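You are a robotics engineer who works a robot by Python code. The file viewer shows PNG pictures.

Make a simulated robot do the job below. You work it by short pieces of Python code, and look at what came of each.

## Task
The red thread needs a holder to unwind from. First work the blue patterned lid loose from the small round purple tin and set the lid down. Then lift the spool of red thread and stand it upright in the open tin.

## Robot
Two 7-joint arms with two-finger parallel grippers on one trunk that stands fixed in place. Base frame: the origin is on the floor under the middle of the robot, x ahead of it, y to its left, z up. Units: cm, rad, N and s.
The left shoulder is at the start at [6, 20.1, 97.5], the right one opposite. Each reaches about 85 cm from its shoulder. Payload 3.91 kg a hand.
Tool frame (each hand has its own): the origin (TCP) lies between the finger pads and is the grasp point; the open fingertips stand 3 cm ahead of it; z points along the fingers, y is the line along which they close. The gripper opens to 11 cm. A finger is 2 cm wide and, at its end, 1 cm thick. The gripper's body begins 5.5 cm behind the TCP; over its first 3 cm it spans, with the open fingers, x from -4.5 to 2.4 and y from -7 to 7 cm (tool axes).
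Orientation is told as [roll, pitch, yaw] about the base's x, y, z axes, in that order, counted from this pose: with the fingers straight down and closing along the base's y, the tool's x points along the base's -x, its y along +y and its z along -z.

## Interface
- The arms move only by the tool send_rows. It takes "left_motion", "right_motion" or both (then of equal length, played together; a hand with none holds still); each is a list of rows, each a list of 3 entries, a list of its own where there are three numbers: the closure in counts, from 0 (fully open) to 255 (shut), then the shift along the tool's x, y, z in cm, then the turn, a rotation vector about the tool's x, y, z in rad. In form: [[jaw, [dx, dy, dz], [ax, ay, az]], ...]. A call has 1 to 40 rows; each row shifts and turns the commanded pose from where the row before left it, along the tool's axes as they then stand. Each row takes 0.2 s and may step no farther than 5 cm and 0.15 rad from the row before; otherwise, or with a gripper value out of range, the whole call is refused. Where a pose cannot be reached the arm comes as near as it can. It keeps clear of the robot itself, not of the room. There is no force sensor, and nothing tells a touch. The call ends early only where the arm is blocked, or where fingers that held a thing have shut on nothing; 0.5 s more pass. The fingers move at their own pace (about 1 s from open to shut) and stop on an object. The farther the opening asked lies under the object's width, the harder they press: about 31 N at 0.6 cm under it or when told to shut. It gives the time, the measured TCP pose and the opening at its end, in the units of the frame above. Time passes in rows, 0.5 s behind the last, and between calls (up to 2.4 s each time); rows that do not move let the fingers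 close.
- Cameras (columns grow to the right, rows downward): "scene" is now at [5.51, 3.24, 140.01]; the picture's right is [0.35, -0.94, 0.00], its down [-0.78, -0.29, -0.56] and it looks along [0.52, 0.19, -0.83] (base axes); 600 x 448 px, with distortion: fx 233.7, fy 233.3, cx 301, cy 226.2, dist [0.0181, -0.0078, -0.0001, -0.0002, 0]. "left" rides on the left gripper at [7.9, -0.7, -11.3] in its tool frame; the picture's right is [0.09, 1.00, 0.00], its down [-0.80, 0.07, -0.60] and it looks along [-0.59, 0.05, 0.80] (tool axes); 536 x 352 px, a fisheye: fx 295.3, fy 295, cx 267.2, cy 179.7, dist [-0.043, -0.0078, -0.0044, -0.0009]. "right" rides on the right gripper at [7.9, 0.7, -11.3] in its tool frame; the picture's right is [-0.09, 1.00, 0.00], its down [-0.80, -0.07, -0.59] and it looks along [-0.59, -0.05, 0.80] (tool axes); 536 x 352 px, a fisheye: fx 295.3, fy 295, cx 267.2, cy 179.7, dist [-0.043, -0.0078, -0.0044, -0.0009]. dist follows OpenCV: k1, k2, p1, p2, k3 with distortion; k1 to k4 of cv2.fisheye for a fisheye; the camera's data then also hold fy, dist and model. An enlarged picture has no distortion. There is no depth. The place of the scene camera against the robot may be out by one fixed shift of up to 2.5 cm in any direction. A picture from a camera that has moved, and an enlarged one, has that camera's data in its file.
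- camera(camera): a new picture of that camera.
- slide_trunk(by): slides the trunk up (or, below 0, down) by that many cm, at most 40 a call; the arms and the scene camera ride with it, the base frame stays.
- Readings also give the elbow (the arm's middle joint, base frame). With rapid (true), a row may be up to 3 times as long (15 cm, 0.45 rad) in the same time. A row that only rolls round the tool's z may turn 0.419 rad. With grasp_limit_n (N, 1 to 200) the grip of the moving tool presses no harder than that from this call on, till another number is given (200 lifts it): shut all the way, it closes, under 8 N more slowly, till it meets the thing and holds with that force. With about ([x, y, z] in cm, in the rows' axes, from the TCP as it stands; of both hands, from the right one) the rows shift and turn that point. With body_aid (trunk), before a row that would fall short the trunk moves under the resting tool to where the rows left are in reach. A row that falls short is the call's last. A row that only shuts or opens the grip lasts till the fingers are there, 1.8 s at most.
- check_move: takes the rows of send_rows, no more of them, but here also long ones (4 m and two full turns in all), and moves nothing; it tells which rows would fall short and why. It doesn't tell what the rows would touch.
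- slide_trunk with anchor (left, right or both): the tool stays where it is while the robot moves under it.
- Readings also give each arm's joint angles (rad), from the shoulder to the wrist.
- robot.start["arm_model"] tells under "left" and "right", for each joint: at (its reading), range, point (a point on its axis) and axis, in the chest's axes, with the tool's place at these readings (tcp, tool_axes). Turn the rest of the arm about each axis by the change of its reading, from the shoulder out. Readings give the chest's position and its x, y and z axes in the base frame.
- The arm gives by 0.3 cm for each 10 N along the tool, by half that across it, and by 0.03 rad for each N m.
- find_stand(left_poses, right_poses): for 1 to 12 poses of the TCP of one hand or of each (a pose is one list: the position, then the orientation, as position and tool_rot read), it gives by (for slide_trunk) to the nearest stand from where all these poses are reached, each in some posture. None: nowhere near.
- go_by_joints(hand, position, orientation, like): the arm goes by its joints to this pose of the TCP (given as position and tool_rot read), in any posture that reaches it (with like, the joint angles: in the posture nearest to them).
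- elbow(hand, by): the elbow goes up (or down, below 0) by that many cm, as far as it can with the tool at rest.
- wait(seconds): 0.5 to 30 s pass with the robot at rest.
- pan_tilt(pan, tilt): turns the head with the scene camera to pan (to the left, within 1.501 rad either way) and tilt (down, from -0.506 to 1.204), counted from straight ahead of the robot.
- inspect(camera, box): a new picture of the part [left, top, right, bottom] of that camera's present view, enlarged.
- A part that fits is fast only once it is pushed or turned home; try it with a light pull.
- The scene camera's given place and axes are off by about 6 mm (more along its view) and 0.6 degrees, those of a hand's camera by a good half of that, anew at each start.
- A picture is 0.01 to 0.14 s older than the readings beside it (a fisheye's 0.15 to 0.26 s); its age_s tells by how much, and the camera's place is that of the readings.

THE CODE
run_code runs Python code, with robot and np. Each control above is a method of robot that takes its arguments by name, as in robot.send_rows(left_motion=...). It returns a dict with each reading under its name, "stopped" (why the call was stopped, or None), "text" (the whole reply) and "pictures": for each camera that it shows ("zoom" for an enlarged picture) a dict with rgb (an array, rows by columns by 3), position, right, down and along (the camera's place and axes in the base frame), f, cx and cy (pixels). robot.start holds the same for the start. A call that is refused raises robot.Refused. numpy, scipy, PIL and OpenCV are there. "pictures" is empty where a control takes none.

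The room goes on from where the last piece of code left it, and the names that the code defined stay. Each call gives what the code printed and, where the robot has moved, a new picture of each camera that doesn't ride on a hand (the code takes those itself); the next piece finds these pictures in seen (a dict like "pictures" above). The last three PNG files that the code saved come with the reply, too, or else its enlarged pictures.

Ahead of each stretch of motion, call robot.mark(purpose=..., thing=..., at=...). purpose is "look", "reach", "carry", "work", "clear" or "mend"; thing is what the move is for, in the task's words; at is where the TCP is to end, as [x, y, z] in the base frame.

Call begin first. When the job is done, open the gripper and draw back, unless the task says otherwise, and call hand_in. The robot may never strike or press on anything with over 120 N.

Request:
begin()

```text
The code runs in /workdir/runs/start0.
time_s: 0.0
left_position: [35.97, 49.92, 103.2]
left_tool_rot: [-0.001, 0.002, -0.001]
left_opening: 11.01
left_joint angles: [0.492, 0.124, -0.082, 1.405, -0.286, 1.424, -0.557]
left_elbow: [9.38, 33.45, 128.33]
right_position: [44.37, 4.55, 103.99]
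right_tool_rot: [0.0, 0.001, -0.001]
right_opening: 10.97
right_joint angles: [-0.559, 0.66, 0.244, 1.25, -0.398, 1.508, 0.848]
right_elbow: [23.52, -19.11, 126.38]
trunk travel left (down, up): [-41.9, 17.1]
chest position: [0.17, 0.1, 97.58]
chest axes: [[1.0, 0.0004, -0.0016], [-0.0004, 1.0, -0.0011], [0.0016, 0.0011, 1.0]]
head pan, tilt: [0.356, 0.977]
at 0 s; pictures: scene
```

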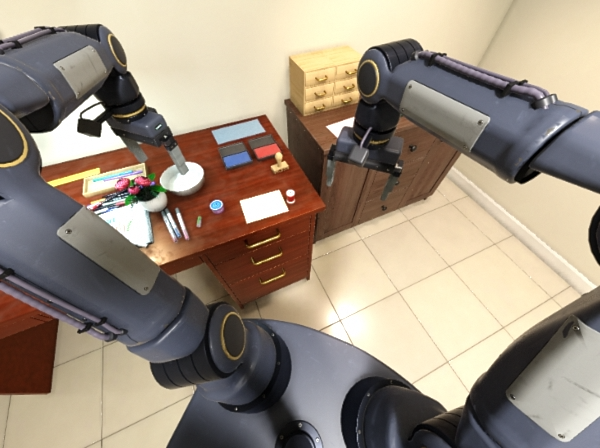

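```python
from PIL import Image
import json
print({k:(v if k not in('pictures',) else None) for k,v in robot.start.items()})
p=robot.start['pictures']['scene']
print({k:v for k,v in p.items() if k!='rgb'})
r=robot.inspect(camera='scene',box=[170,140,330,260])
print(r['text'])
z=r['pictures']['zoom'];print({k:v for k,v in z.items() if k!='rgb'},z['rgb'].shape)
Image.fromarray(z['rgb']).save('z0.png')
for c in('left','right'):
    r=robot.camera(camera=c); q=r['pictures'][c]; Image.fromarray(q['rgb']).save(c+'.png');print({k:v for k,v in q.items() if k!='rgb'})
```

```text
{'stopped': None, 'text': 'time_s: 0.0\nleft_position: [35.97, 49.92, 103.2]\nleft_tool_rot: [-0.001, 0.002, -0.001]\nleft_opening: 11.01\nleft_joint angles: [0.492, 0.124, -0.082, 1.405, -0.286, 1.424, -0.557]\nleft_elbow: [9.38, 33.45, 128.33]\nright_position: [44.37, 4.55, 103.99]\nright_tool_rot: [0.0, 0.001, -0.001]\nright_opening: 10.97\nright_joint angles: [-0.559, 0.66, 0.244, 1.25, -0.398, 1.508, 0.848]\nright_elbow: [23.52, -19.11, 126.38]\ntrunk travel left (down, up): [-41.9, 17.1]\nchest position: [0.17, 0.1, 97.58]\nchest axes: [[1.0, 0.0004, -0.0016], [-0.0004, 1.0, -0.0011], [0.0016, 0.0011, 1.0]]\nhead pan, tilt: [0.356, 0.977]', 'time_s': 0.0, 'left_position': [35.97, 49.92, 103.2], 'left_tool_rot': [-0.001, 0.002, -0.001], 'left_opening': 11.01, 'left_joint angles': [0.492, 0.124, -0.082, 1.405, -0.286, 1.424, -0.557], 'left_elbow': [9.38, 33.45, 128.33], 'right_position': [44.37, 4.55, 103.99], 'right_tool_rot': [0.0, 0.001, -0.001], 'right_opening': 10.97, 'right_joint angles': [-0.559, 0.66, 0.244, 1.25, -0.398, 1.508, 0.848], 'right_elbow': [23.52, -19.11, 126.38], 'trunk travel left (down, up)': [-41.9, 17.1], 'chest position': [0.17, 0.1, 97.58], 'chest axes': [[1.0, 0.0004, -0.0016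], [-0.0004, 1.0, -0.0011], [0.0016, 0.0011, 1.0]], 'head pan, tilt': [0.356, 0.977], 'pictures': None, 'arm_model': {'left': {'at': [0.49236, 0.12357, -0.08168, 1.40516, -0.28536, 1.42384, -0.55693], 'range': [[-2.25147, 2.25147], [-1.46608, 2.05949], [-2.56563, 2.56563], [0.03491, 2.6529], [-2.86234, 2.86234], [-2.00713, 2.00713], [-3.00197, 3.00197]], 'point': [[5.87, 14.53, -15.07], [5.84, 20.03, 0.05], [6.93, 24.02, 9.31], [9.47, 33.35, 30.91], [17.85, 38.57, 29.47], [35.67, 49.68, 26.42], [35.69, 49.69, 19.42]], 'axis': [[-0.0015, 0.3418, 0.9398], [-0.4722, 0.8282, -0.302], [-0.1072, -0.394, -0.9128], [-0.5419, 0.7929, -0.2786], [-0.8398, -0.5234, 0.144], [-0.5289, 0.8487, 0.0], [-0.0021, -0.0013, 1.0]], 'slides': [False, False, False, False, False, False, False], 'tcp': [35.72, 49.7, 5.92], 'tool_axes': [[-1.0, -0.0004, -0.0021], [-0.0004, 1.0, 0.0013], [0.0021, 0.0013, -1.0]]}, 'right': {'at': [-0.55851, 0.65973, 0.24417, 1.24931, -0.39776, 1.50884, 0.84893], 'range': [[-2.25147, 2.25147], [-1.46608, 2.05949], [-2.56563, 2.56563], [0.03491, 2.6529], [-2.86234, 2.86234], [-2.00713, 2.00713], [-3.00197, 3.00197]], 'point': [[5.87, -14.72, -15.1], [5.84, -20.25, 0.01], [11.1, -19.92, 8.67], [23.37, -19.13, 28.89], [29.96, -11.65, 28.3], [43.95, 4.24, 27.03], [43.97, 4.25, 20.03]], 'axis': [[0.0015, 0.344, -0.939], [-0.5303, 0.7963, 0.2909], [0.5184, 0.0331, 0.8545], [-0.6768, 0.6267, 0.3863], [0.6598, 0.7491, -0.0596], [-0.7505, 0.6609, -0.0005], [0.0019, 0.0014, -1.0]], 'slides': [False, False, False, False, False, False, False], 'tcp': [43.99, 4.27, 6.53], 'tool_axes': [[-1.0, 0.0001, -0.0019], [0.0001, 1.0, 0.0014], [0.0019, 0.0014, -1.0]]}}}
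{'position': array([  5.51,   3.24, 140.01]), 'right': array([ 3.488e-01, -9.372e-01,  5.000e-04]), 'down': array([-0.7776, -0.2897, -0.5581]), 'along': array([ 0.5232,  0.1942, -0.8298]), 'f': 233.7, 'cx': 301.0, 'cy': 226.2, 'fy': 233.3, 'dist': array([ 0.0181, -0.0078, -0.0001, -0.0002,  0.    ]), 'model': 'radial', 'age_s': 0.1}
3.72 times; it has an f, cx and cy of its own
{'position': array([  5.51,   3.24, 140.01]), 'right': array([ 3.488e-01, -9.372e-01,  5.000e-04]), 'down': array([-0.7776, -0.2897, -0.5581]), 'along': array([ 0.5232,  0.1942, -0.8298]), 'f': 870.1, 'cx': 488.4, 'cy': 320.7, 'age_s': 0.1} (447, 600, 3)
{'position': array([ 28.23,  49.18, 114.41]), 'right': array([-0.0896,  0.9959, -0.001 ]), 'down': array([0.8014, 0.0726, 0.5936]), 'along': array([ 0.5914,  0.0524, -0.8047]), 'f': 295.3, 'cx': 267.2, 'cy': 179.7, 'fy': 295.0, 'dist': array([-0.043 , -0.0078, -0.0044, -0.0009]), 'model': 'fisheye', 'age_s': 0.225}
{'position': array([ 36.49,   5.23, 114.98]), 'right': array([ 0.0869,  0.9962, -0.0021]), 'down': array([ 0.8018, -0.0687,  0.5936]), 'along': array([ 0.5913, -0.0532, -0.8047]), 'f': 295.3, 'cx': 267.2, 'cy': 179.7, 'fy': 295.0, 'dist': array([-0.043 , -0.0078, -0.0044, -0.0009]), 'model': 'fisheye', 'age_s': 0.184}
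at 0 s; pictures: z0.png, left.png, right.png
```

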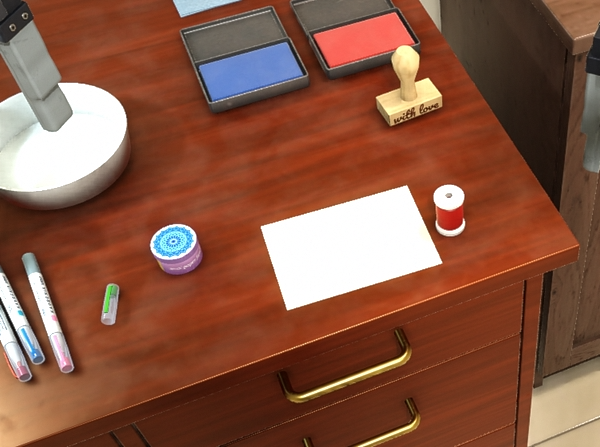

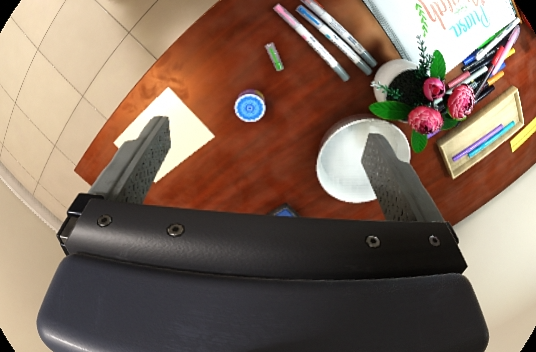

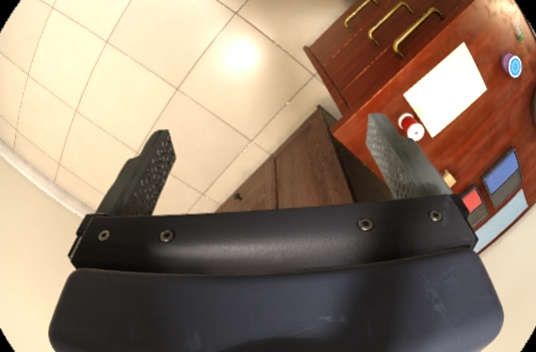

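```python
def zoom(cam,cx,cy,w,name=None):
    h=w*(448/600 if cam=='scene' else 352/536)
    r=robot.inspect(camera=cam,box=[cx-w/2,cy-h/2,cx+w/2,cy+h/2])
    z=r['pictures']['zoom']
    if name: Image.fromarray(z['rgb']).save(name+'.png')
    print(name,r['text'],z['rgb'].shape,{k:v for k,v in z.items() if k!='rgb'})
    return z
zs=zoom('scene',217,207,40,'a')
zl=zoom('left',250,106,80,'b')
zr=zoom('right',511,66,50,'c')
```

```text
a 15.01 times; it has an f, cx and cy of its own (447, 600, 3) {'position': array([  5.51,   3.24, 140.01]), 'right': array([ 3.488e-01, -9.372e-01,  5.000e-04]), 'down': array([-0.7776, -0.2897, -0.5581]), 'along': array([ 0.5232,  0.1942, -0.8298]), 'f': 3509.0, 'cx': 1557.7, 'cy': 511.6, 'age_s': 0.1}
b 6.33 times; it has an f, cx and cy of its own (536, 536, 3) {'position': array([ 28.23,  49.18, 114.41]), 'right': array([-0.0896,  0.9959, -0.001 ]), 'down': array([0.8014, 0.0726, 0.5936]), 'along': array([ 0.5914,  0.0524, -0.8047]), 'f': 1870.5, 'cx': 384.5, 'cy': 756.7, 'age_s': 0.225}
c 2.60 times; it has an f, cx and cy of its own (536, 536, 3) {'position': array([ 36.49,   5.23, 114.98]), 'right': array([ 0.0869,  0.9962, -0.0021]), 'down': array([ 0.8018, -0.0687,  0.5936]), 'along': array([ 0.5913, -0.0532, -0.8047]), 'f': 767.5, 'cx': -784.9, 'cy': 762.5, 'age_s': 0.184}
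at 0 s; pictures: a.png, b.png, c.png
```

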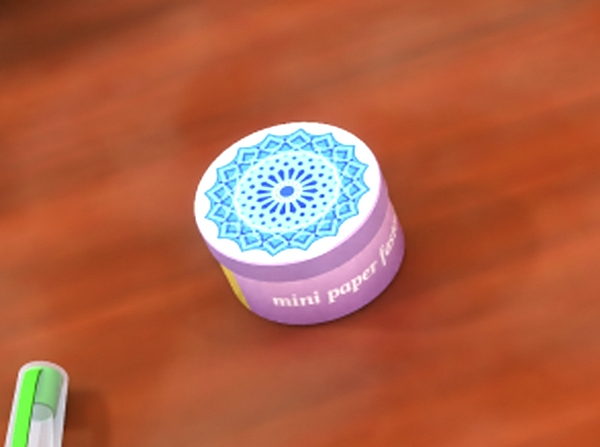

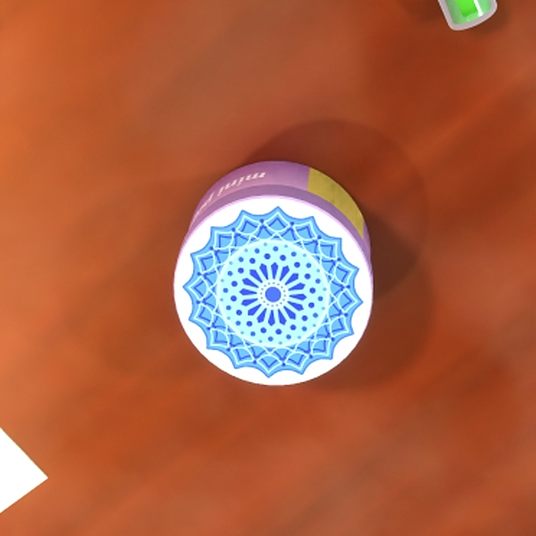

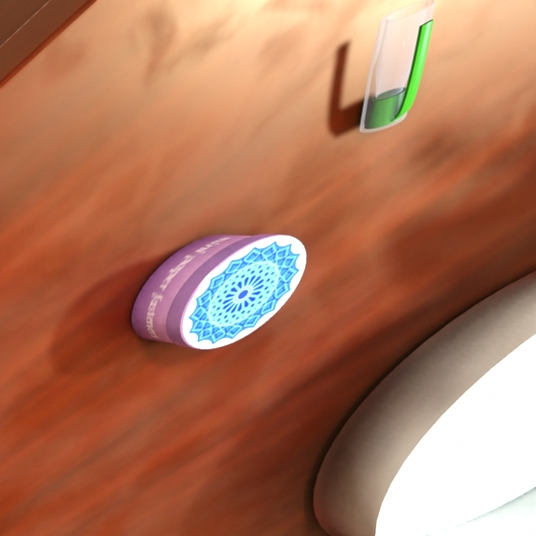

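```python
def ray(z,u,v):
    d=z['along']+z['right']*(u-z['cx'])/z['f']+z['down']*(v-z['cy'])/z.get('fy',z['f'])
    return np.array(z['position'],float),d/np.linalg.norm(d)
def tri(rs):
    A=np.zeros((3,3));b=np.zeros(3)
    for o,d in rs:
        M=np.eye(3)-np.outer(d,d);A+=M;b+=M@o
    p=np.linalg.solve(A,b)
    return p,[np.linalg.norm(np.cross(p-o,d)) for o,d in rs]
def onz(z,u,v,h):
    o,d=ray(z,u,v);return o+d*(h-o[2])/d[2]
def proj(z,P):
    P=np.atleast_2d(P)-z['position'];w=P@z['along']
    return np.stack([z['cx']+z['f']*(P@z['right'])/w,z['cy']+z.get('fy',z['f'])*(P@z['down'])/w],1)
np.set_printoptions(precision=3,suppress=True)
a,b,c=ray(zs,287,191),ray(zl,273,294.5),ray(zr,243,294.5)
print(tri([a,b,c]),tri([b,c]),tri([a,b]))
ss=zoom('scene',291,196,40,'a')
sr=zoom('right',412,126,60,'b')
s3=zoom('scene',240,215,190,'c')
```

```text
(array([43.592, 48.316, 77.056]), [np.float64(0.3231375010675266), np.float64(0.29258719433708685), np.float64(0.12457894684485527)]) (array([43.719, 48.178, 77.09 ]), [np.float64(0.14361356597322023), np.float64(0.14361356597320724)]) (array([43.445, 48.276, 77.391]), [np.float64(0.283865992085546), np.float64(0.28386599208553154)])
a 14.97 times; it has an f, cx and cy of its own (447, 600, 3) {'position': array([  5.51,   3.24, 140.01]), 'right': array([ 0.349, -0.937,  0.001]), 'down': array([-0.778, -0.29 , -0.558]), 'along': array([ 0.523,  0.194, -0.83 ]), 'f': 3499.4, 'cx': 449.4, 'cy': 676.3, 'age_s': 0.1}
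b 6.17 times; it has an f, cx and cy of its own (536, 536, 3) {'position': array([ 36.49,   5.23, 114.98]), 'right': array([ 0.087,  0.996, -0.002]), 'down': array([ 0.802, -0.069,  0.594]), 'along': array([ 0.591, -0.053, -0.805]), 'f': 1823.4, 'cx': -757.0, 'cy': 651.7, 'age_s': 0.184}
c 3.15 times; it has an f, cx and cy of its own (447, 600, 3) {'position': array([  5.51,   3.24, 140.01]), 'right': array([ 0.349, -0.937,  0.001]), 'down': array([-0.778, -0.29 , -0.558]), 'along': array([ 0.523,  0.194, -0.83 ]), 'f': 736.5, 'cx': 490.5, 'cy': 258.4, 'age_s': 0.1}
at 0 s; pictures: a.png, b.png, c.png
```

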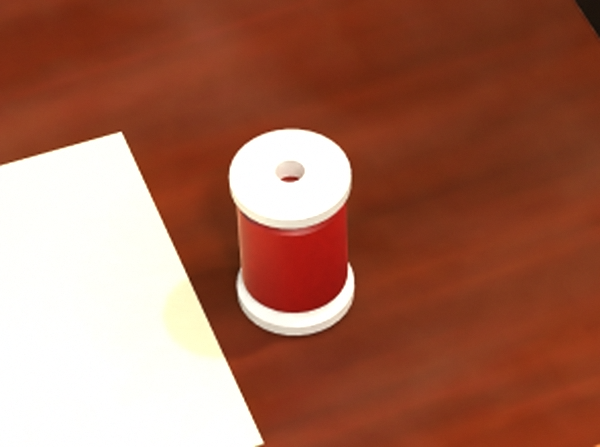

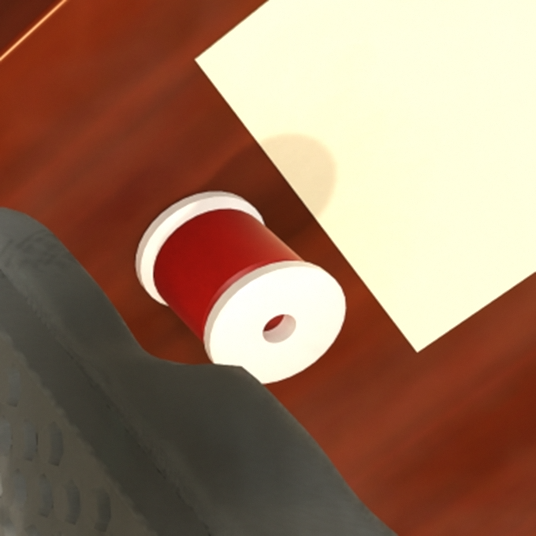

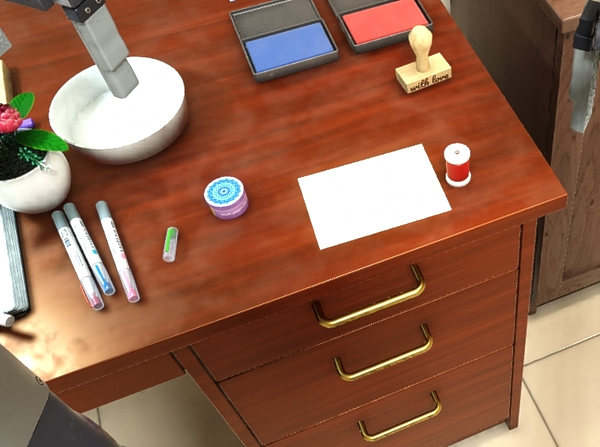

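```python
print('spool top',tri([ray(ss,290,171.5),ray(sr,279,328)]))
print('paper c1',tri([ray(ss,122,131),ray(sr,417.5,352)]))
print('paper c2',tri([ray(ss,263,442),ray(sr,195,59.5)]))
pl=zoom('left',168,135,140,'a')
pr=zoom('right',446,90,120,'b')
ps=zoom('scene',264,206,70,'c')
```

```text
spool top (array([56.336, 26.13 , 78.601]), [np.float64(0.05926113688059234), np.float64(0.05926113688059204)])
paper c1 (array([59.676, 32.207, 74.279]), [np.float64(0.037315543674507276), np.float64(0.03731554367451973)])
paper c2 (array([51.877, 25.221, 74.062]), [np.float64(0.05435404356860106), np.float64(0.05435404356858763)])
a 3.07 times; it has an f, cx and cy of its own (536, 536, 3) {'position': array([ 28.23,  49.18, 114.41]), 'right': array([-0.09 ,  0.996, -0.001]), 'down': array([0.801, 0.073, 0.594]), 'along': array([ 0.591,  0.052, -0.805]), 'f': 907.4, 'cx': 625.9, 'cy': 433.4, 'age_s': 0.225}
b 2.14 times; it has an f, cx and cy of its own (536, 536, 3) {'position': array([ 36.49,   5.23, 114.98]), 'right': array([ 0.087,  0.996, -0.002]), 'down': array([ 0.802, -0.069,  0.594]), 'along': array([ 0.591, -0.053, -0.805]), 'f': 632.0, 'cx': -274.8, 'cy': 545.3, 'age_s': 0.184}
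c 8.54 times; it has an f, cx and cy of its own (447, 600, 3) {'position': array([  5.51,   3.24, 140.01]), 'right': array([ 0.349, -0.937,  0.001]), 'down': array([-0.778, -0.29 , -0.558]), 'along': array([ 0.523,  0.194, -0.83 ]), 'f': 1995.0, 'cx': 615.1, 'cy': 395.9, 'age_s': 0.1}
at 0 s; pictures: a.png, b.png, c.png
```

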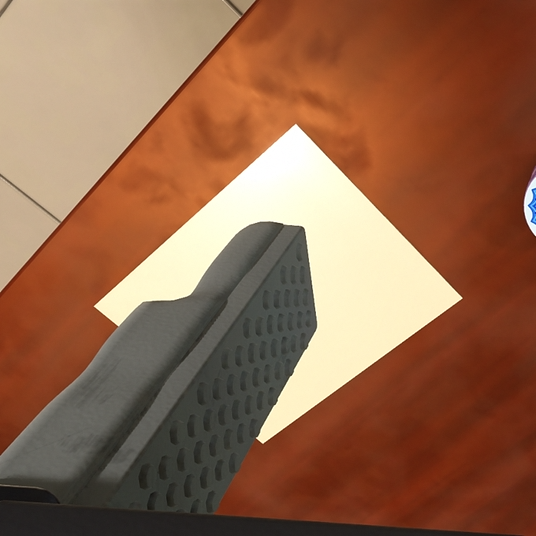

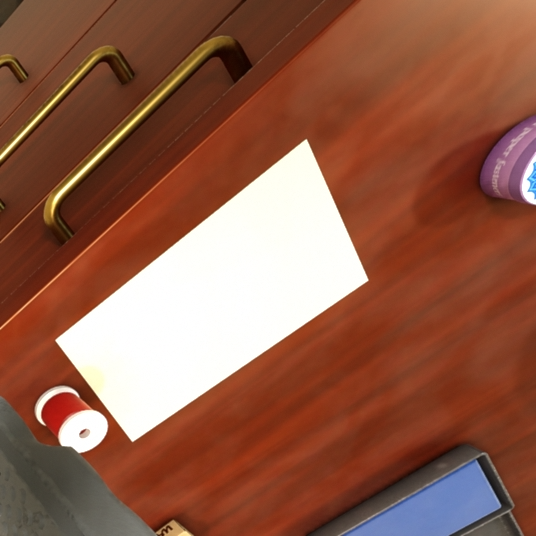

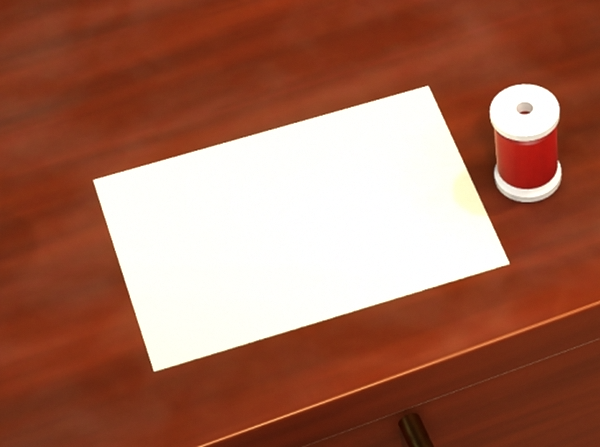

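```python
cor={'near-left':[(296,124),(307,139.5),(153.5,371)],'far-left':[(462.5,297.5),(368.5,280),(93,180.5)],'near-right':[(94,305.5),(55,340.5),(510,263.5)],'far-right':[(263,443),(132,441.5),(429,86)]}
for k,v in cor.items():
    rs=[ray(z,*p) for z,p in zip((pl,pr,ps),v)]
    print(k,tri(rs),'hands only',tri(rs[:2]))
import cv2
def circ(c,r,n=72):
    t=np.linspace(0,2*np.pi,n+1);return np.stack([c[0]+r*np.cos(t),c[1]+r*np.sin(t),np.full(n+1,c[2])],1)
def overlay(z,curves,name,s=2):
    im=cv2.resize(z['rgb'],None,fx=s,fy=s,interpolation=cv2.INTER_CUBIC).copy()
    cols=[(0,255,0),(255,255,0),(0,255,255),(255,0,255),(255,0,0),(0,0,255)]
    for i,cv in enumerate(curves):
        p=(proj(z,cv)+0.5)*s-0.5
        cv2.polylines(im,[(p*16).astype(np.int32)],False,cols[i%6],1,cv2.LINE_AA,4)
    Image.fromarray(im).save(name+'.png')
for z,uv,n in((zs,(287,191),'a'),(zl,(273,294.5),'b'),(zr,(243,294.5),'c')):
    c=onz(z,*uv,77.05);print(c)
    overlay(z,[circ(c,2.07),circ(c-[0,0,0.8],2.07),circ(c-[0,0,3.0],2.0)],n)
```

```text
near-left (array([41.774, 36.103, 74.654]), [np.float64(0.3038454725411575), np.float64(0.04826654862402083), np.float64(0.33460869966236745)]) hands only (array([41.906, 36.005, 74.785]), [np.float64(0.12339658024221954), np.float64(0.12339658024222688)])
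far-left (array([49.61 , 43.135, 74.655]), [np.float64(0.28282318298959735), np.float64(0.08378285875502905), np.float64(0.2841977076693063)]) hands only (array([49.721, 43.043, 74.725]), [np.float64(0.146142530672106), np.float64(0.14614253067209645)])
near-right (array([51.746, 24.986, 74.584]), [np.float64(0.2609321714797141), np.float64(0.028602169707464167), np.float64(0.2584234849567565)]) hands only (array([51.813, 24.989, 74.74 ]), [np.float64(0.12525043412183492), np.float64(0.12525043412182923)])
far-right (array([59.589, 32.036, 74.614]), [np.float64(0.2683676212325761), np.float64(0.05904411196947031), np.float64(0.2102210581633538)]) hands only (array([59.648, 32.026, 74.715]), [np.float64(0.16206262838971675), np.float64(0.1620626283897018)])
[43.33  48.505 77.05 ]
[43.888 48.202 77.05 ]
[43.585 48.136 77.05 ]
at 0 s; pictures: a.png, b.png, c.png
```

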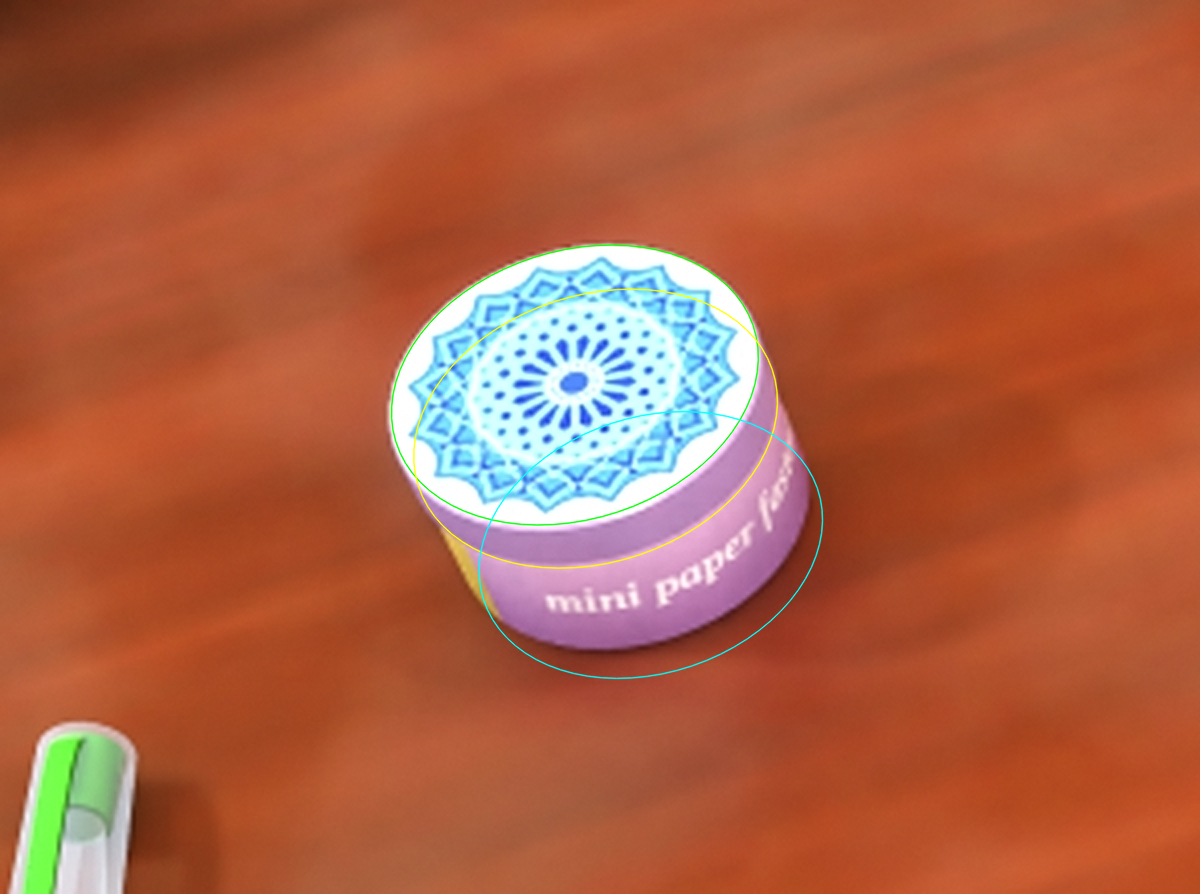

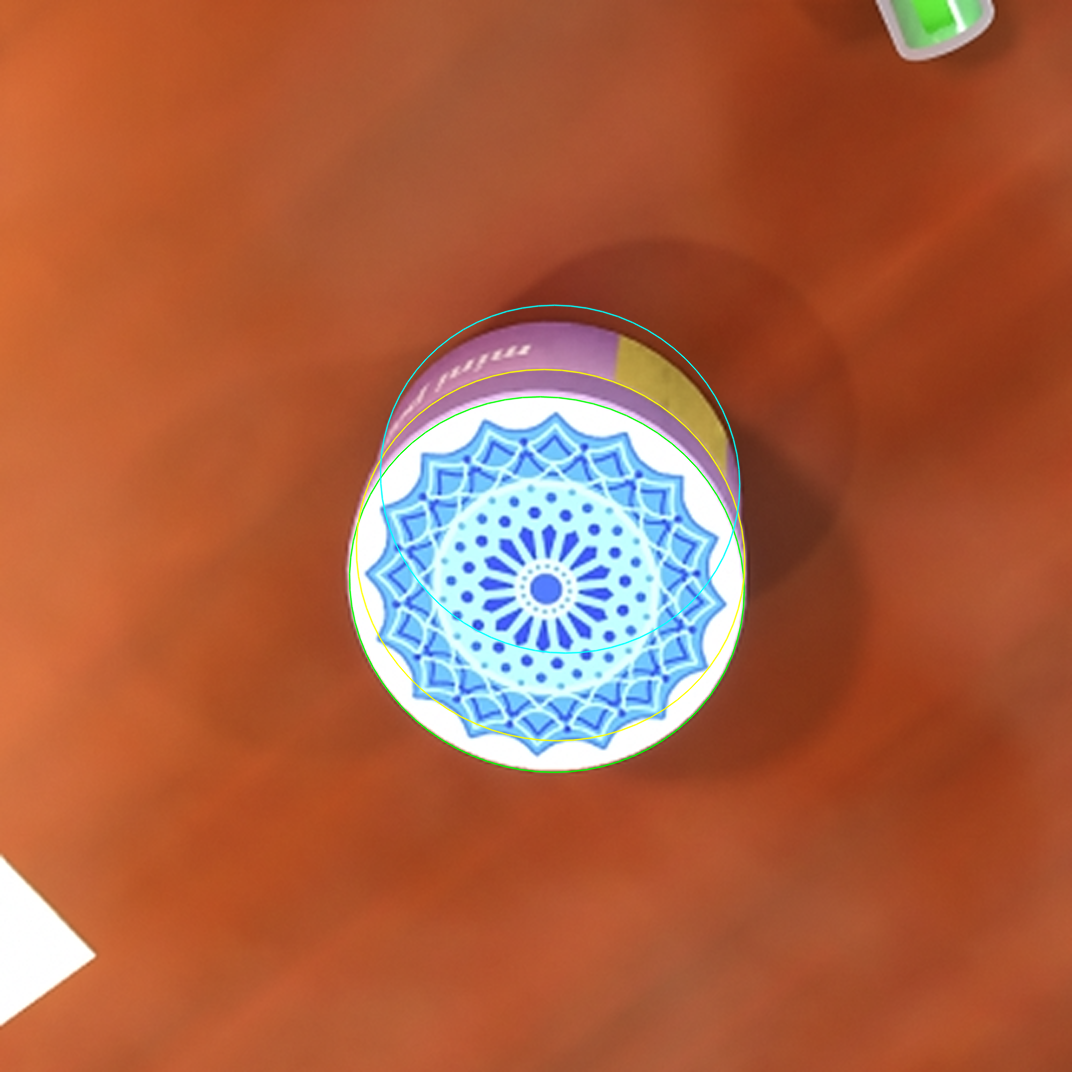

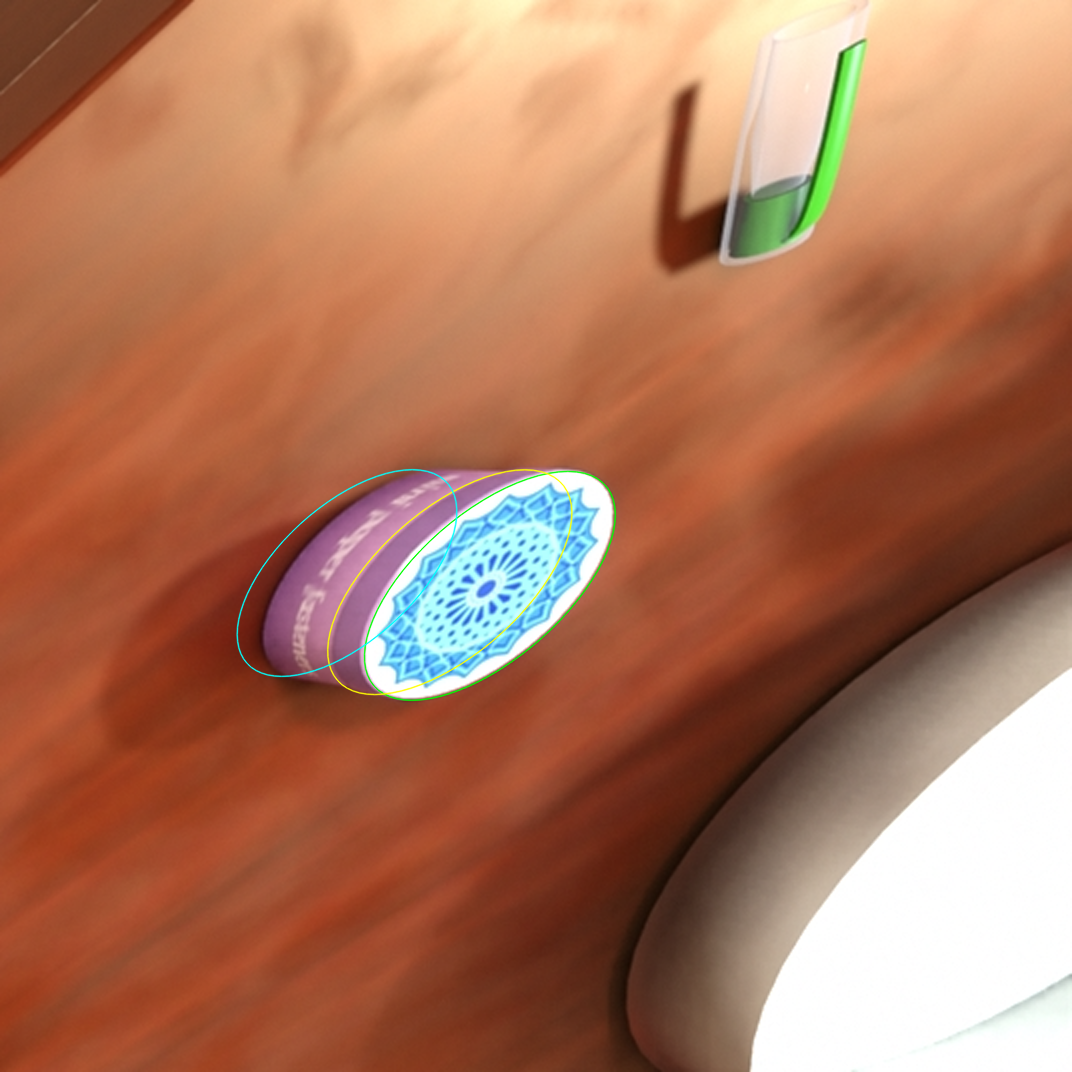

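```python
g1=zoom('scene',365,150,150,'a')
g2=zoom('scene',135,130,150,'b')
g3=zoom('left',140,170,150,'c')
```

```text
a 4.00 times; it has an f, cx and cy of its own (447, 600, 3) {'position': array([  5.51,   3.24, 140.01]), 'right': array([ 0.349, -0.937,  0.001]), 'down': array([-0.778, -0.29 , -0.558]), 'along': array([ 0.523,  0.194, -0.83 ]), 'f': 935.6, 'cx': 45.0, 'cy': 527.3, 'age_s': 0.1}
b 4.01 times; it has an f, cx and cy of its own (447, 600, 3) {'position': array([  5.51,   3.24, 140.01]), 'right': array([ 0.349, -0.937,  0.001]), 'down': array([-0.778, -0.29 , -0.558]), 'along': array([ 0.523,  0.194, -0.83 ]), 'f': 936.9, 'cx': 958.9, 'cy': 606.2, 'age_s': 0.1}
c 2.65 times; it has an f, cx and cy of its own (536, 536, 3) {'position': array([ 28.23,  49.18, 114.41]), 'right': array([-0.09 ,  0.996, -0.001]), 'down': array([0.801, 0.073, 0.594]), 'along': array([ 0.591,  0.052, -0.805]), 'f': 783.1, 'cx': 675.9, 'cy': 301.1, 'age_s': 0.225}
at 0 s; pictures: a.png, b.png, c.png
```

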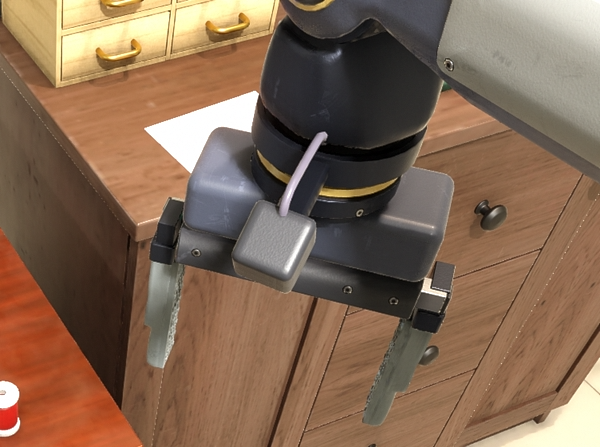

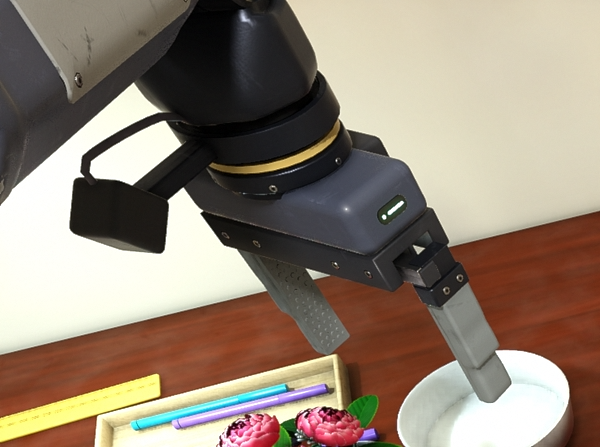

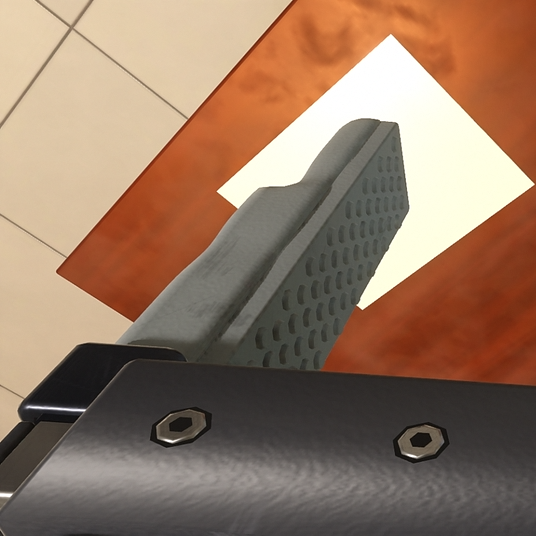

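```python
from scipy.spatial.transform import Rotation as Rot
R0=np.diag([-1.,1,-1])
def rpy2R(r): return Rot.from_euler('xyz',r).as_matrix()@R0
def R2rpy(R): return Rot.from_matrix(R@R0.T).as_euler('xyz')
st=robot.start
def pose(s,h): return np.array(s[h+'_position'],float),rpy2R(s[h+'_tool_rot'])
def ontool(z,u,v,P,R,ax,val):
    o,d=ray(z,u,v);o=R.T@(o-P);d=R.T@d
    return o+d*(val-o[ax])/d[ax]
PL,RL=pose(st,'left');PR,RR=pose(st,'right')
print('cam in tool',RL.T@(g3['position']-PL), RR.T@(pr['position']-PR))
for uv in[(398,122),(409,209),(322,370),(232,365),(380,120)]:
    print(uv,ontool(g3,*uv,PL,RL,1,-5.5))
g4=zoom('left',395,180,130,'c')
def box(P,R,lo,hi):
    x0,y0,z0=lo;x1,y1,z1=hi
    pts=np.array([[x0,y0,z0],[x1,y0,z0],[x1,y1,z0],[x0,y1,z0],[x0,y0,z0],[x0,y0,z1],[x1,y0,z1],[x1,y0,z0],[x1,y0,z1],[x1,y1,z1],[x1,y1,z0],[x1,y1,z1],[x0,y1,z1],[x0,y1,z0],[x0,y1,z1],[x0,y0,z1]])
    return P+pts@R.T
for z,(P,R),n in((g1,(PR,RR),'a'),(g2,(PL,RL),'b')):
    overlay(z,[box(P,R,(-1,5.5,-4),(1,6.5,3)),box(P,R,(-1,-6.5,-4),(1,-5.5,3)),box(P,R,(-4.5,-7,-8.5),(2.4,7,-5.5)),box(P,R,(7,-1.5,-14.5),(11,1.5,-10.5))],n)
```

```text
cam in tool [  7.762  -0.759 -11.194] [  7.892   0.672 -10.982]
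(398, 122) [ 1.134 -5.5    2.892]
(409, 209) [-0.776 -5.5    2.883]
(322, 370) [-0.804 -5.5   -2.06 ]
(232, 365) [ 1.096 -5.5   -4.104]
(380, 120) [ 1.584 -5.5    1.955]
c 3.13 times; it has an f, cx and cy of its own (536, 536, 3) {'position': array([ 28.23,  49.18, 114.41]), 'right': array([-0.09 ,  0.996, -0.001]), 'down': array([0.801, 0.073, 0.594]), 'along': array([ 0.591,  0.052, -0.805]), 'f': 924.1, 'cx': -200.1, 'cy': 266.5, 'age_s': 0.225}
at 0 s; pictures: c.png, a.png, b.png
```

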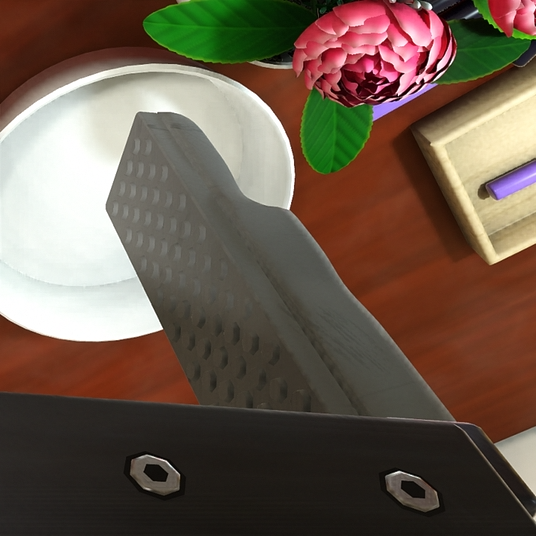

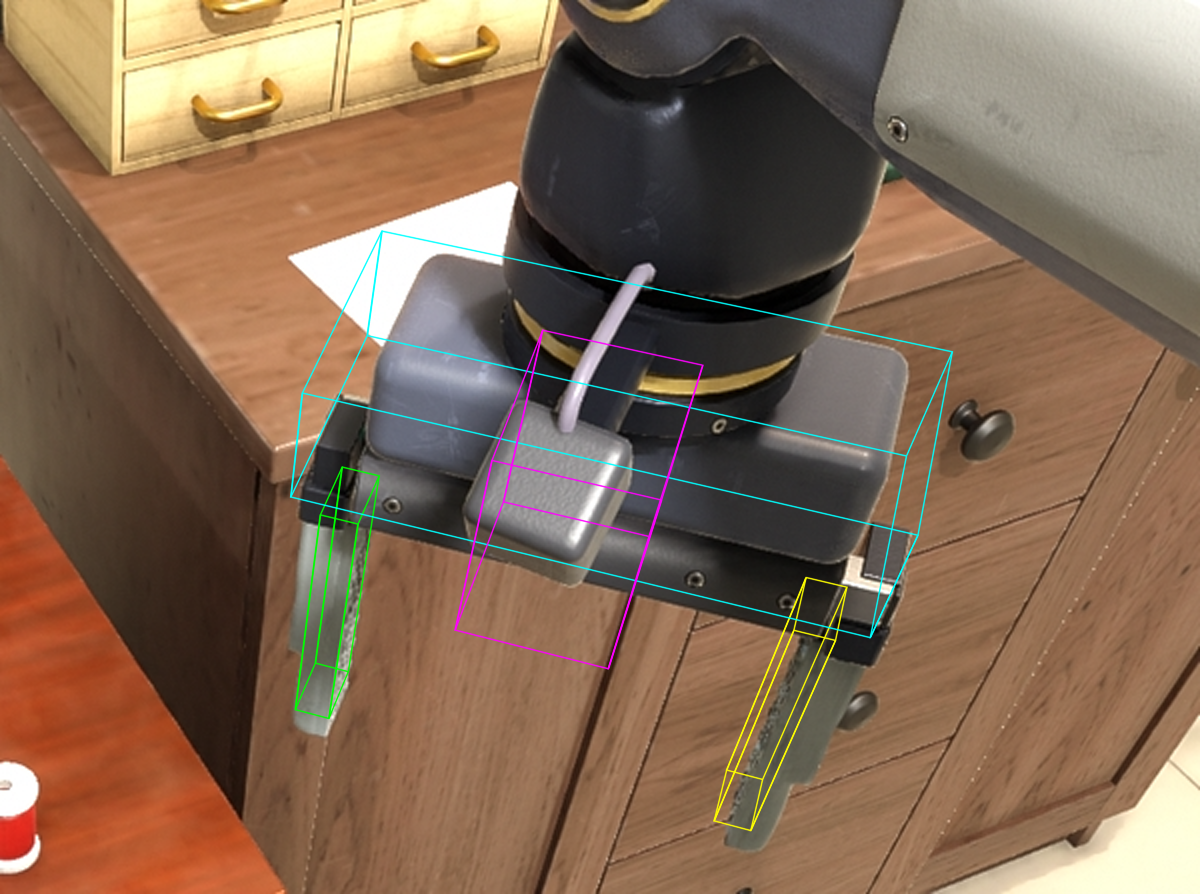

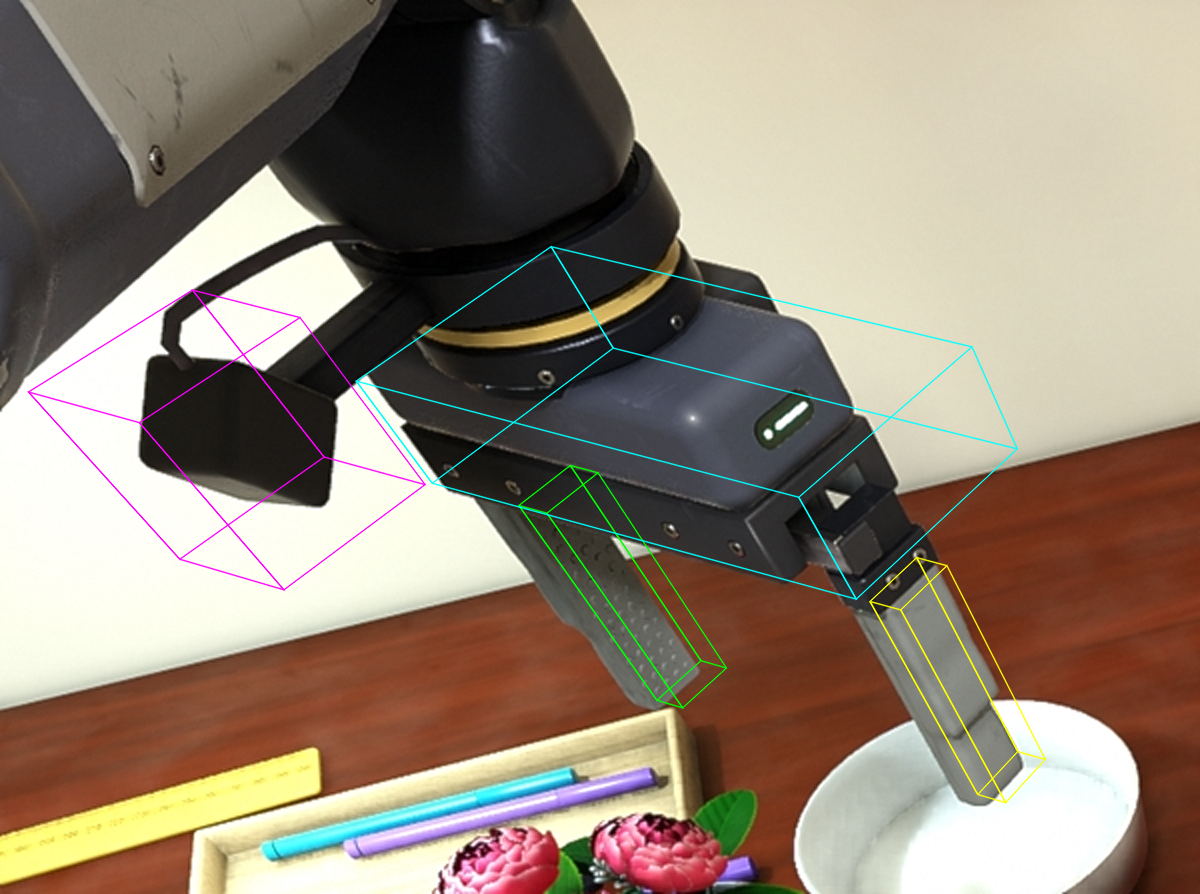

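```python
def rect(z,c,half,name,N=1000,up=np.array([0,0,1.])):
    # re-render looking straight at c, vertical up
    o=np.array(z['position'],float);a=c-o;D=np.linalg.norm(a);a/=D
    r=np.cross(a,up);r/=np.linalg.norm(r);d=np.cross(a,r)
    f=N/2*D/half
    u,v=np.meshgrid(np.arange(N),np.arange(N))
    P=o+a+r*((u-N/2)/f)[...,None]+d*((v-N/2)/f)[...,None]
    p=proj(z,P.reshape(-1,3)).reshape(N,N,2).astype(np.float32)
    im=cv2.remap(z['rgb'],p[...,0],p[...,1],cv2.INTER_CUBIC)
    if name: Image.fromarray(im).save(name+'.png')
    return dict(rgb=im,position=o,right=r,down=d,along=a,f=f,cx=N/2,cy=N/2)
zl2=zoom('left',250,106,40)
zr2=zoom('right',511,66,24)
zs2=zoom('scene',217,207,24)
q1=rect(zs2,np.array([43.33,48.5,76]),3,'a');q2=rect(zl2,np.array([43.89,48.2,76]),3,'b');q3=rect(zr2,np.array([43.58,48.14,76]),3,'c')
```

```text
None 6.77 times; it has an f, cx and cy of its own (536, 536, 3) {'position': array([ 28.23,  49.18, 114.41]), 'right': array([-0.09 ,  0.996, -0.001]), 'down': array([0.801, 0.073, 0.594]), 'along': array([ 0.591,  0.052, -0.805]), 'f': 1999.5, 'cx': 389.3, 'cy': 783.0, 'age_s': 0.225}
None 5.69 times; it has an f, cx and cy of its own (536, 536, 3) {'position': array([ 36.49,   5.23, 114.98]), 'right': array([ 0.087,  0.996, -0.002]), 'down': array([ 0.802, -0.069,  0.594]), 'along': array([ 0.591, -0.053, -0.805]), 'f': 1680.8, 'cx': -1933.7, 'cy': 1297.0, 'age_s': 0.184}
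None 15.66 times; it has an f, cx and cy of its own (447, 600, 3) {'position': array([  5.51,   3.24, 140.01]), 'right': array([ 0.349, -0.937,  0.001]), 'down': array([-0.778, -0.29 , -0.558]), 'along': array([ 0.523,  0.194, -0.83 ]), 'f': 3659.4, 'cx': 1611.6, 'cy': 523.9, 'age_s': 0.1}
at 0 s; pictures: a.png, b.png, c.png
```

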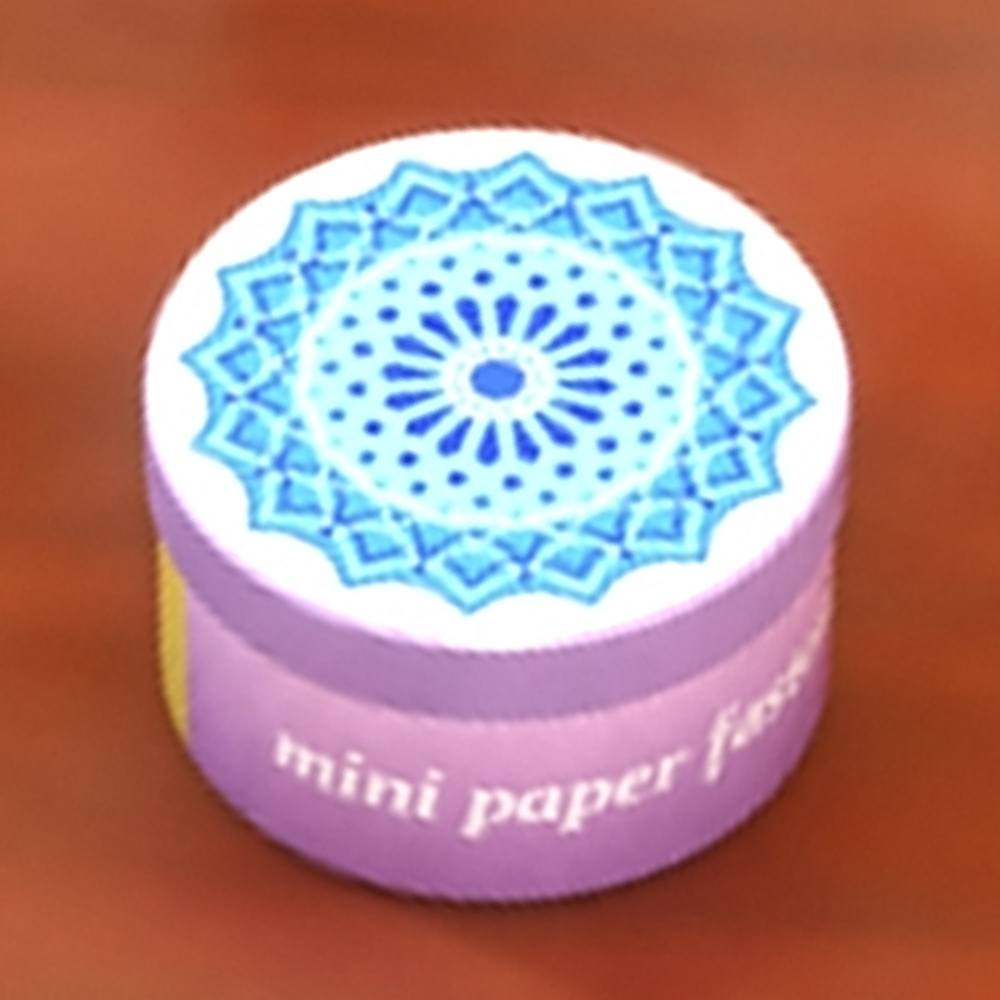

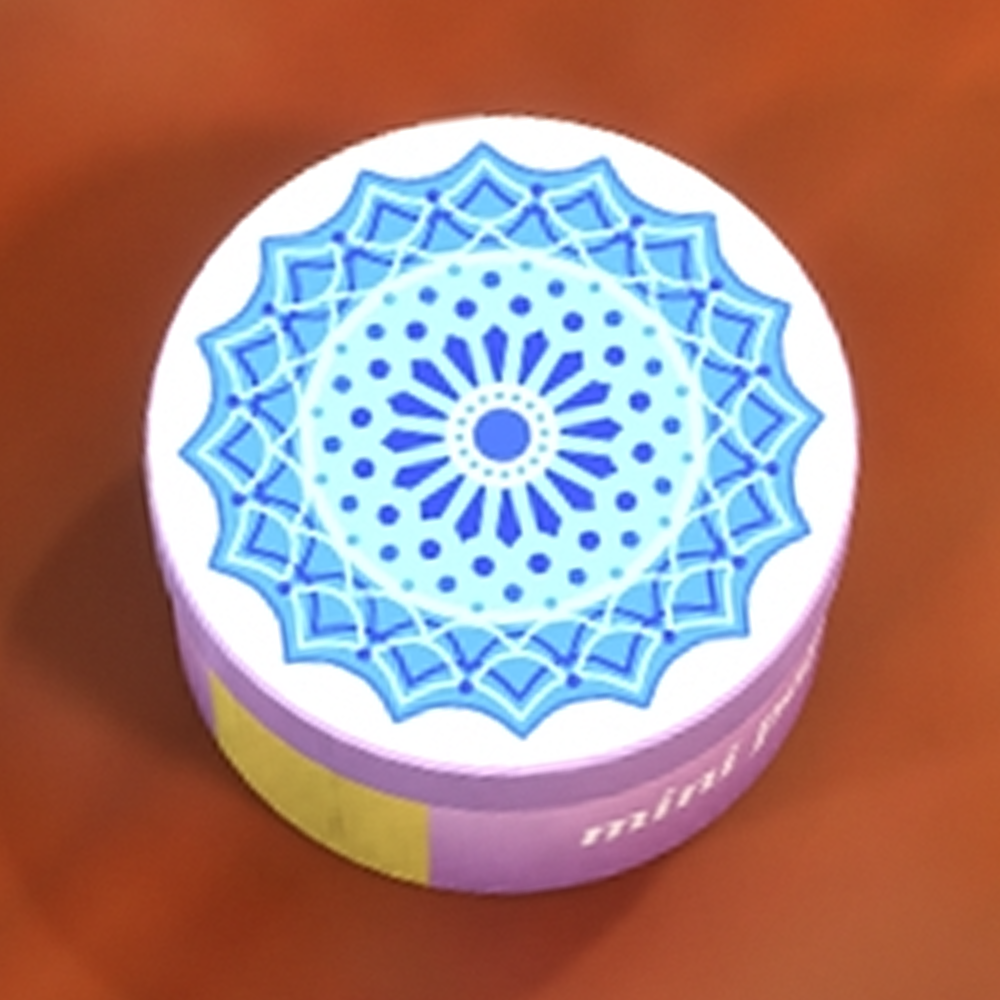

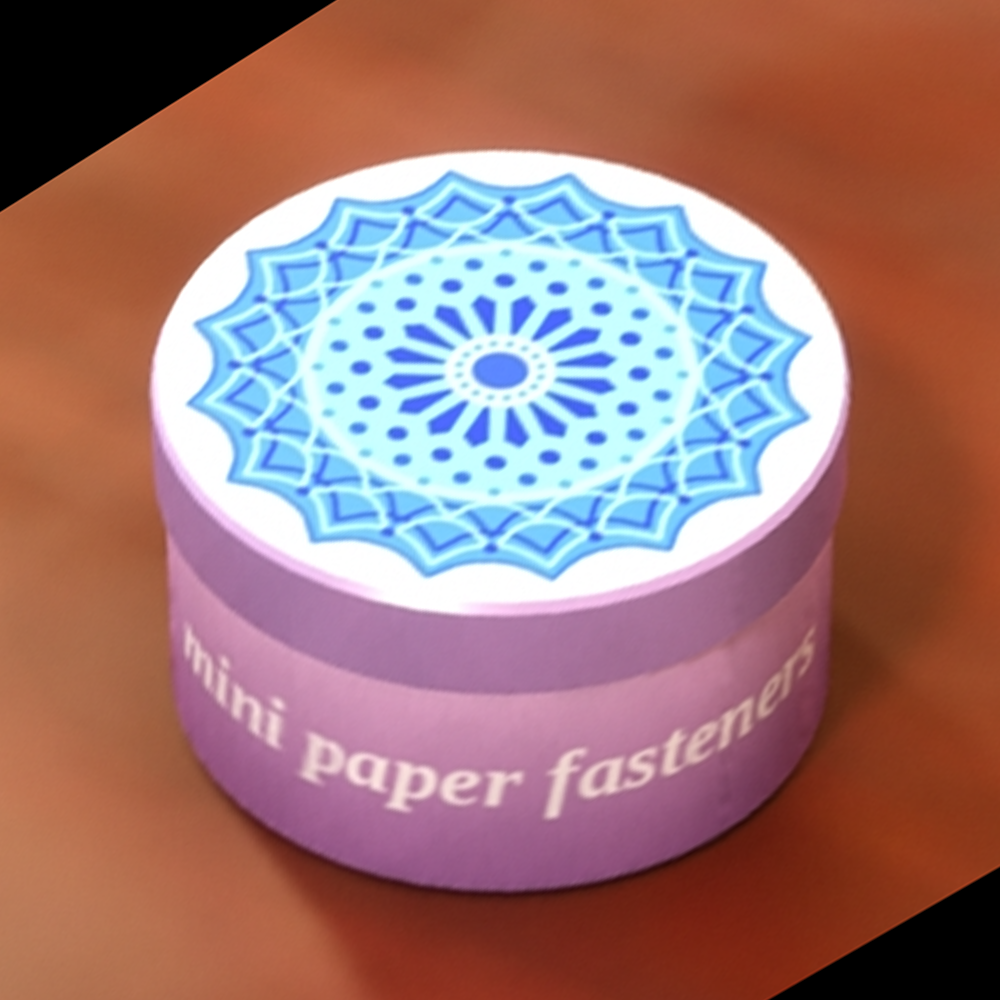

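```python
c=onz(q3,501,370,77.1);print(c)
overlay(q3,[circ(c,2.075),circ(c-[0,0,0.72],2.075),circ(c-[0,0,2.38],2.015),circ(c-[0,0,1.2],2.015)],'a',s=1)
def fullproj(p,P):
    P=np.atleast_2d(P)-p['position'];X=np.stack([P@p['right'],P@p['down'],P@p['along']],1)
    K=np.array([[p['f'],0,p['cx']],[0,p.get('fy',p['f']),p['cy']],[0,0,1]])
    if p.get('model')=='fisheye':
        return cv2.fisheye.projectPoints(X[:,None,:],np.zeros(3),np.zeros(3),K,np.array(p['dist']))[0][:,0]
    return cv2.projectPoints(X,np.zeros(3),np.zeros(3),K,np.array(p.get('dist',np.zeros(5))))[0][:,0]
def topdown(p,name,x0=15,x1=80,y0=15,y1=80,h=74.7,s=15):
    xs=np.arange(x1,x0,-1/s);ys=np.arange(y1,y0,-1/s)
    Y,X=np.meshgrid(ys,xs)
    uv=fullproj(p,np.stack([X.ravel(),Y.ravel(),np.full(X.size,h)],1)).reshape(*X.shape,2).astype(np.float32)
    im=cv2.remap(p['rgb'],uv[...,0],uv[...,1],cv2.INTER_CUBIC).copy()
    for x in range(int(np.ceil(x0/5)*5),int(x1),5):
        cv2.line(im,(0,int((x1-x)*s)),(im.shape[1],int((x1-x)*s)),(0,255,0) if x%10==0 else (0,120,0),1);cv2.putText(im,'x%d'%x,(2,int((x1-x)*s)-2),0,0.45,(255,255,0),1)
    for y in range(int(np.ceil(y0/5)*5),int(y1),5):
        cv2.line(im,(int((y1-y)*s),0),(int((y1-y)*s),im.shape[0]),(0,255,0) if y%10==0 else (0,120,0),1);cv2.putText(im,'y%d'%y,(int((y1-y)*s)+2,12),0,0.45,(255,255,0),1)
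    Image.fromarray(im).save(name+'.png')
sw=zoom('scene',215,195,240)
topdown(sw,'b')
lw=zoom('left',300,105,300)
topdown(lw,'c')
```

```text
[43.574 48.066 77.1  ]
None 2.50 times; it has an f, cx and cy of its own (447, 600, 3) {'position': array([  5.51,   3.24, 140.01]), 'right': array([ 0.349, -0.937,  0.001]), 'down': array([-0.778, -0.29 , -0.558]), 'along': array([ 0.523,  0.194, -0.83 ]), 'f': 583.5, 'cx': 512.1, 'cy': 300.8, 'age_s': 0.1}
None 1.30 times; it has an f, cx and cy of its own (536, 536, 3) {'position': array([ 28.23,  49.18, 114.41]), 'right': array([-0.09 ,  0.996, -0.001]), 'down': array([0.801, 0.073, 0.594]), 'along': array([ 0.591,  0.052, -0.805]), 'f': 384.3, 'cx': 191.4, 'cy': 412.7, 'age_s': 0.225}
at 0 s; pictures: a.png, b.png, c.png
```

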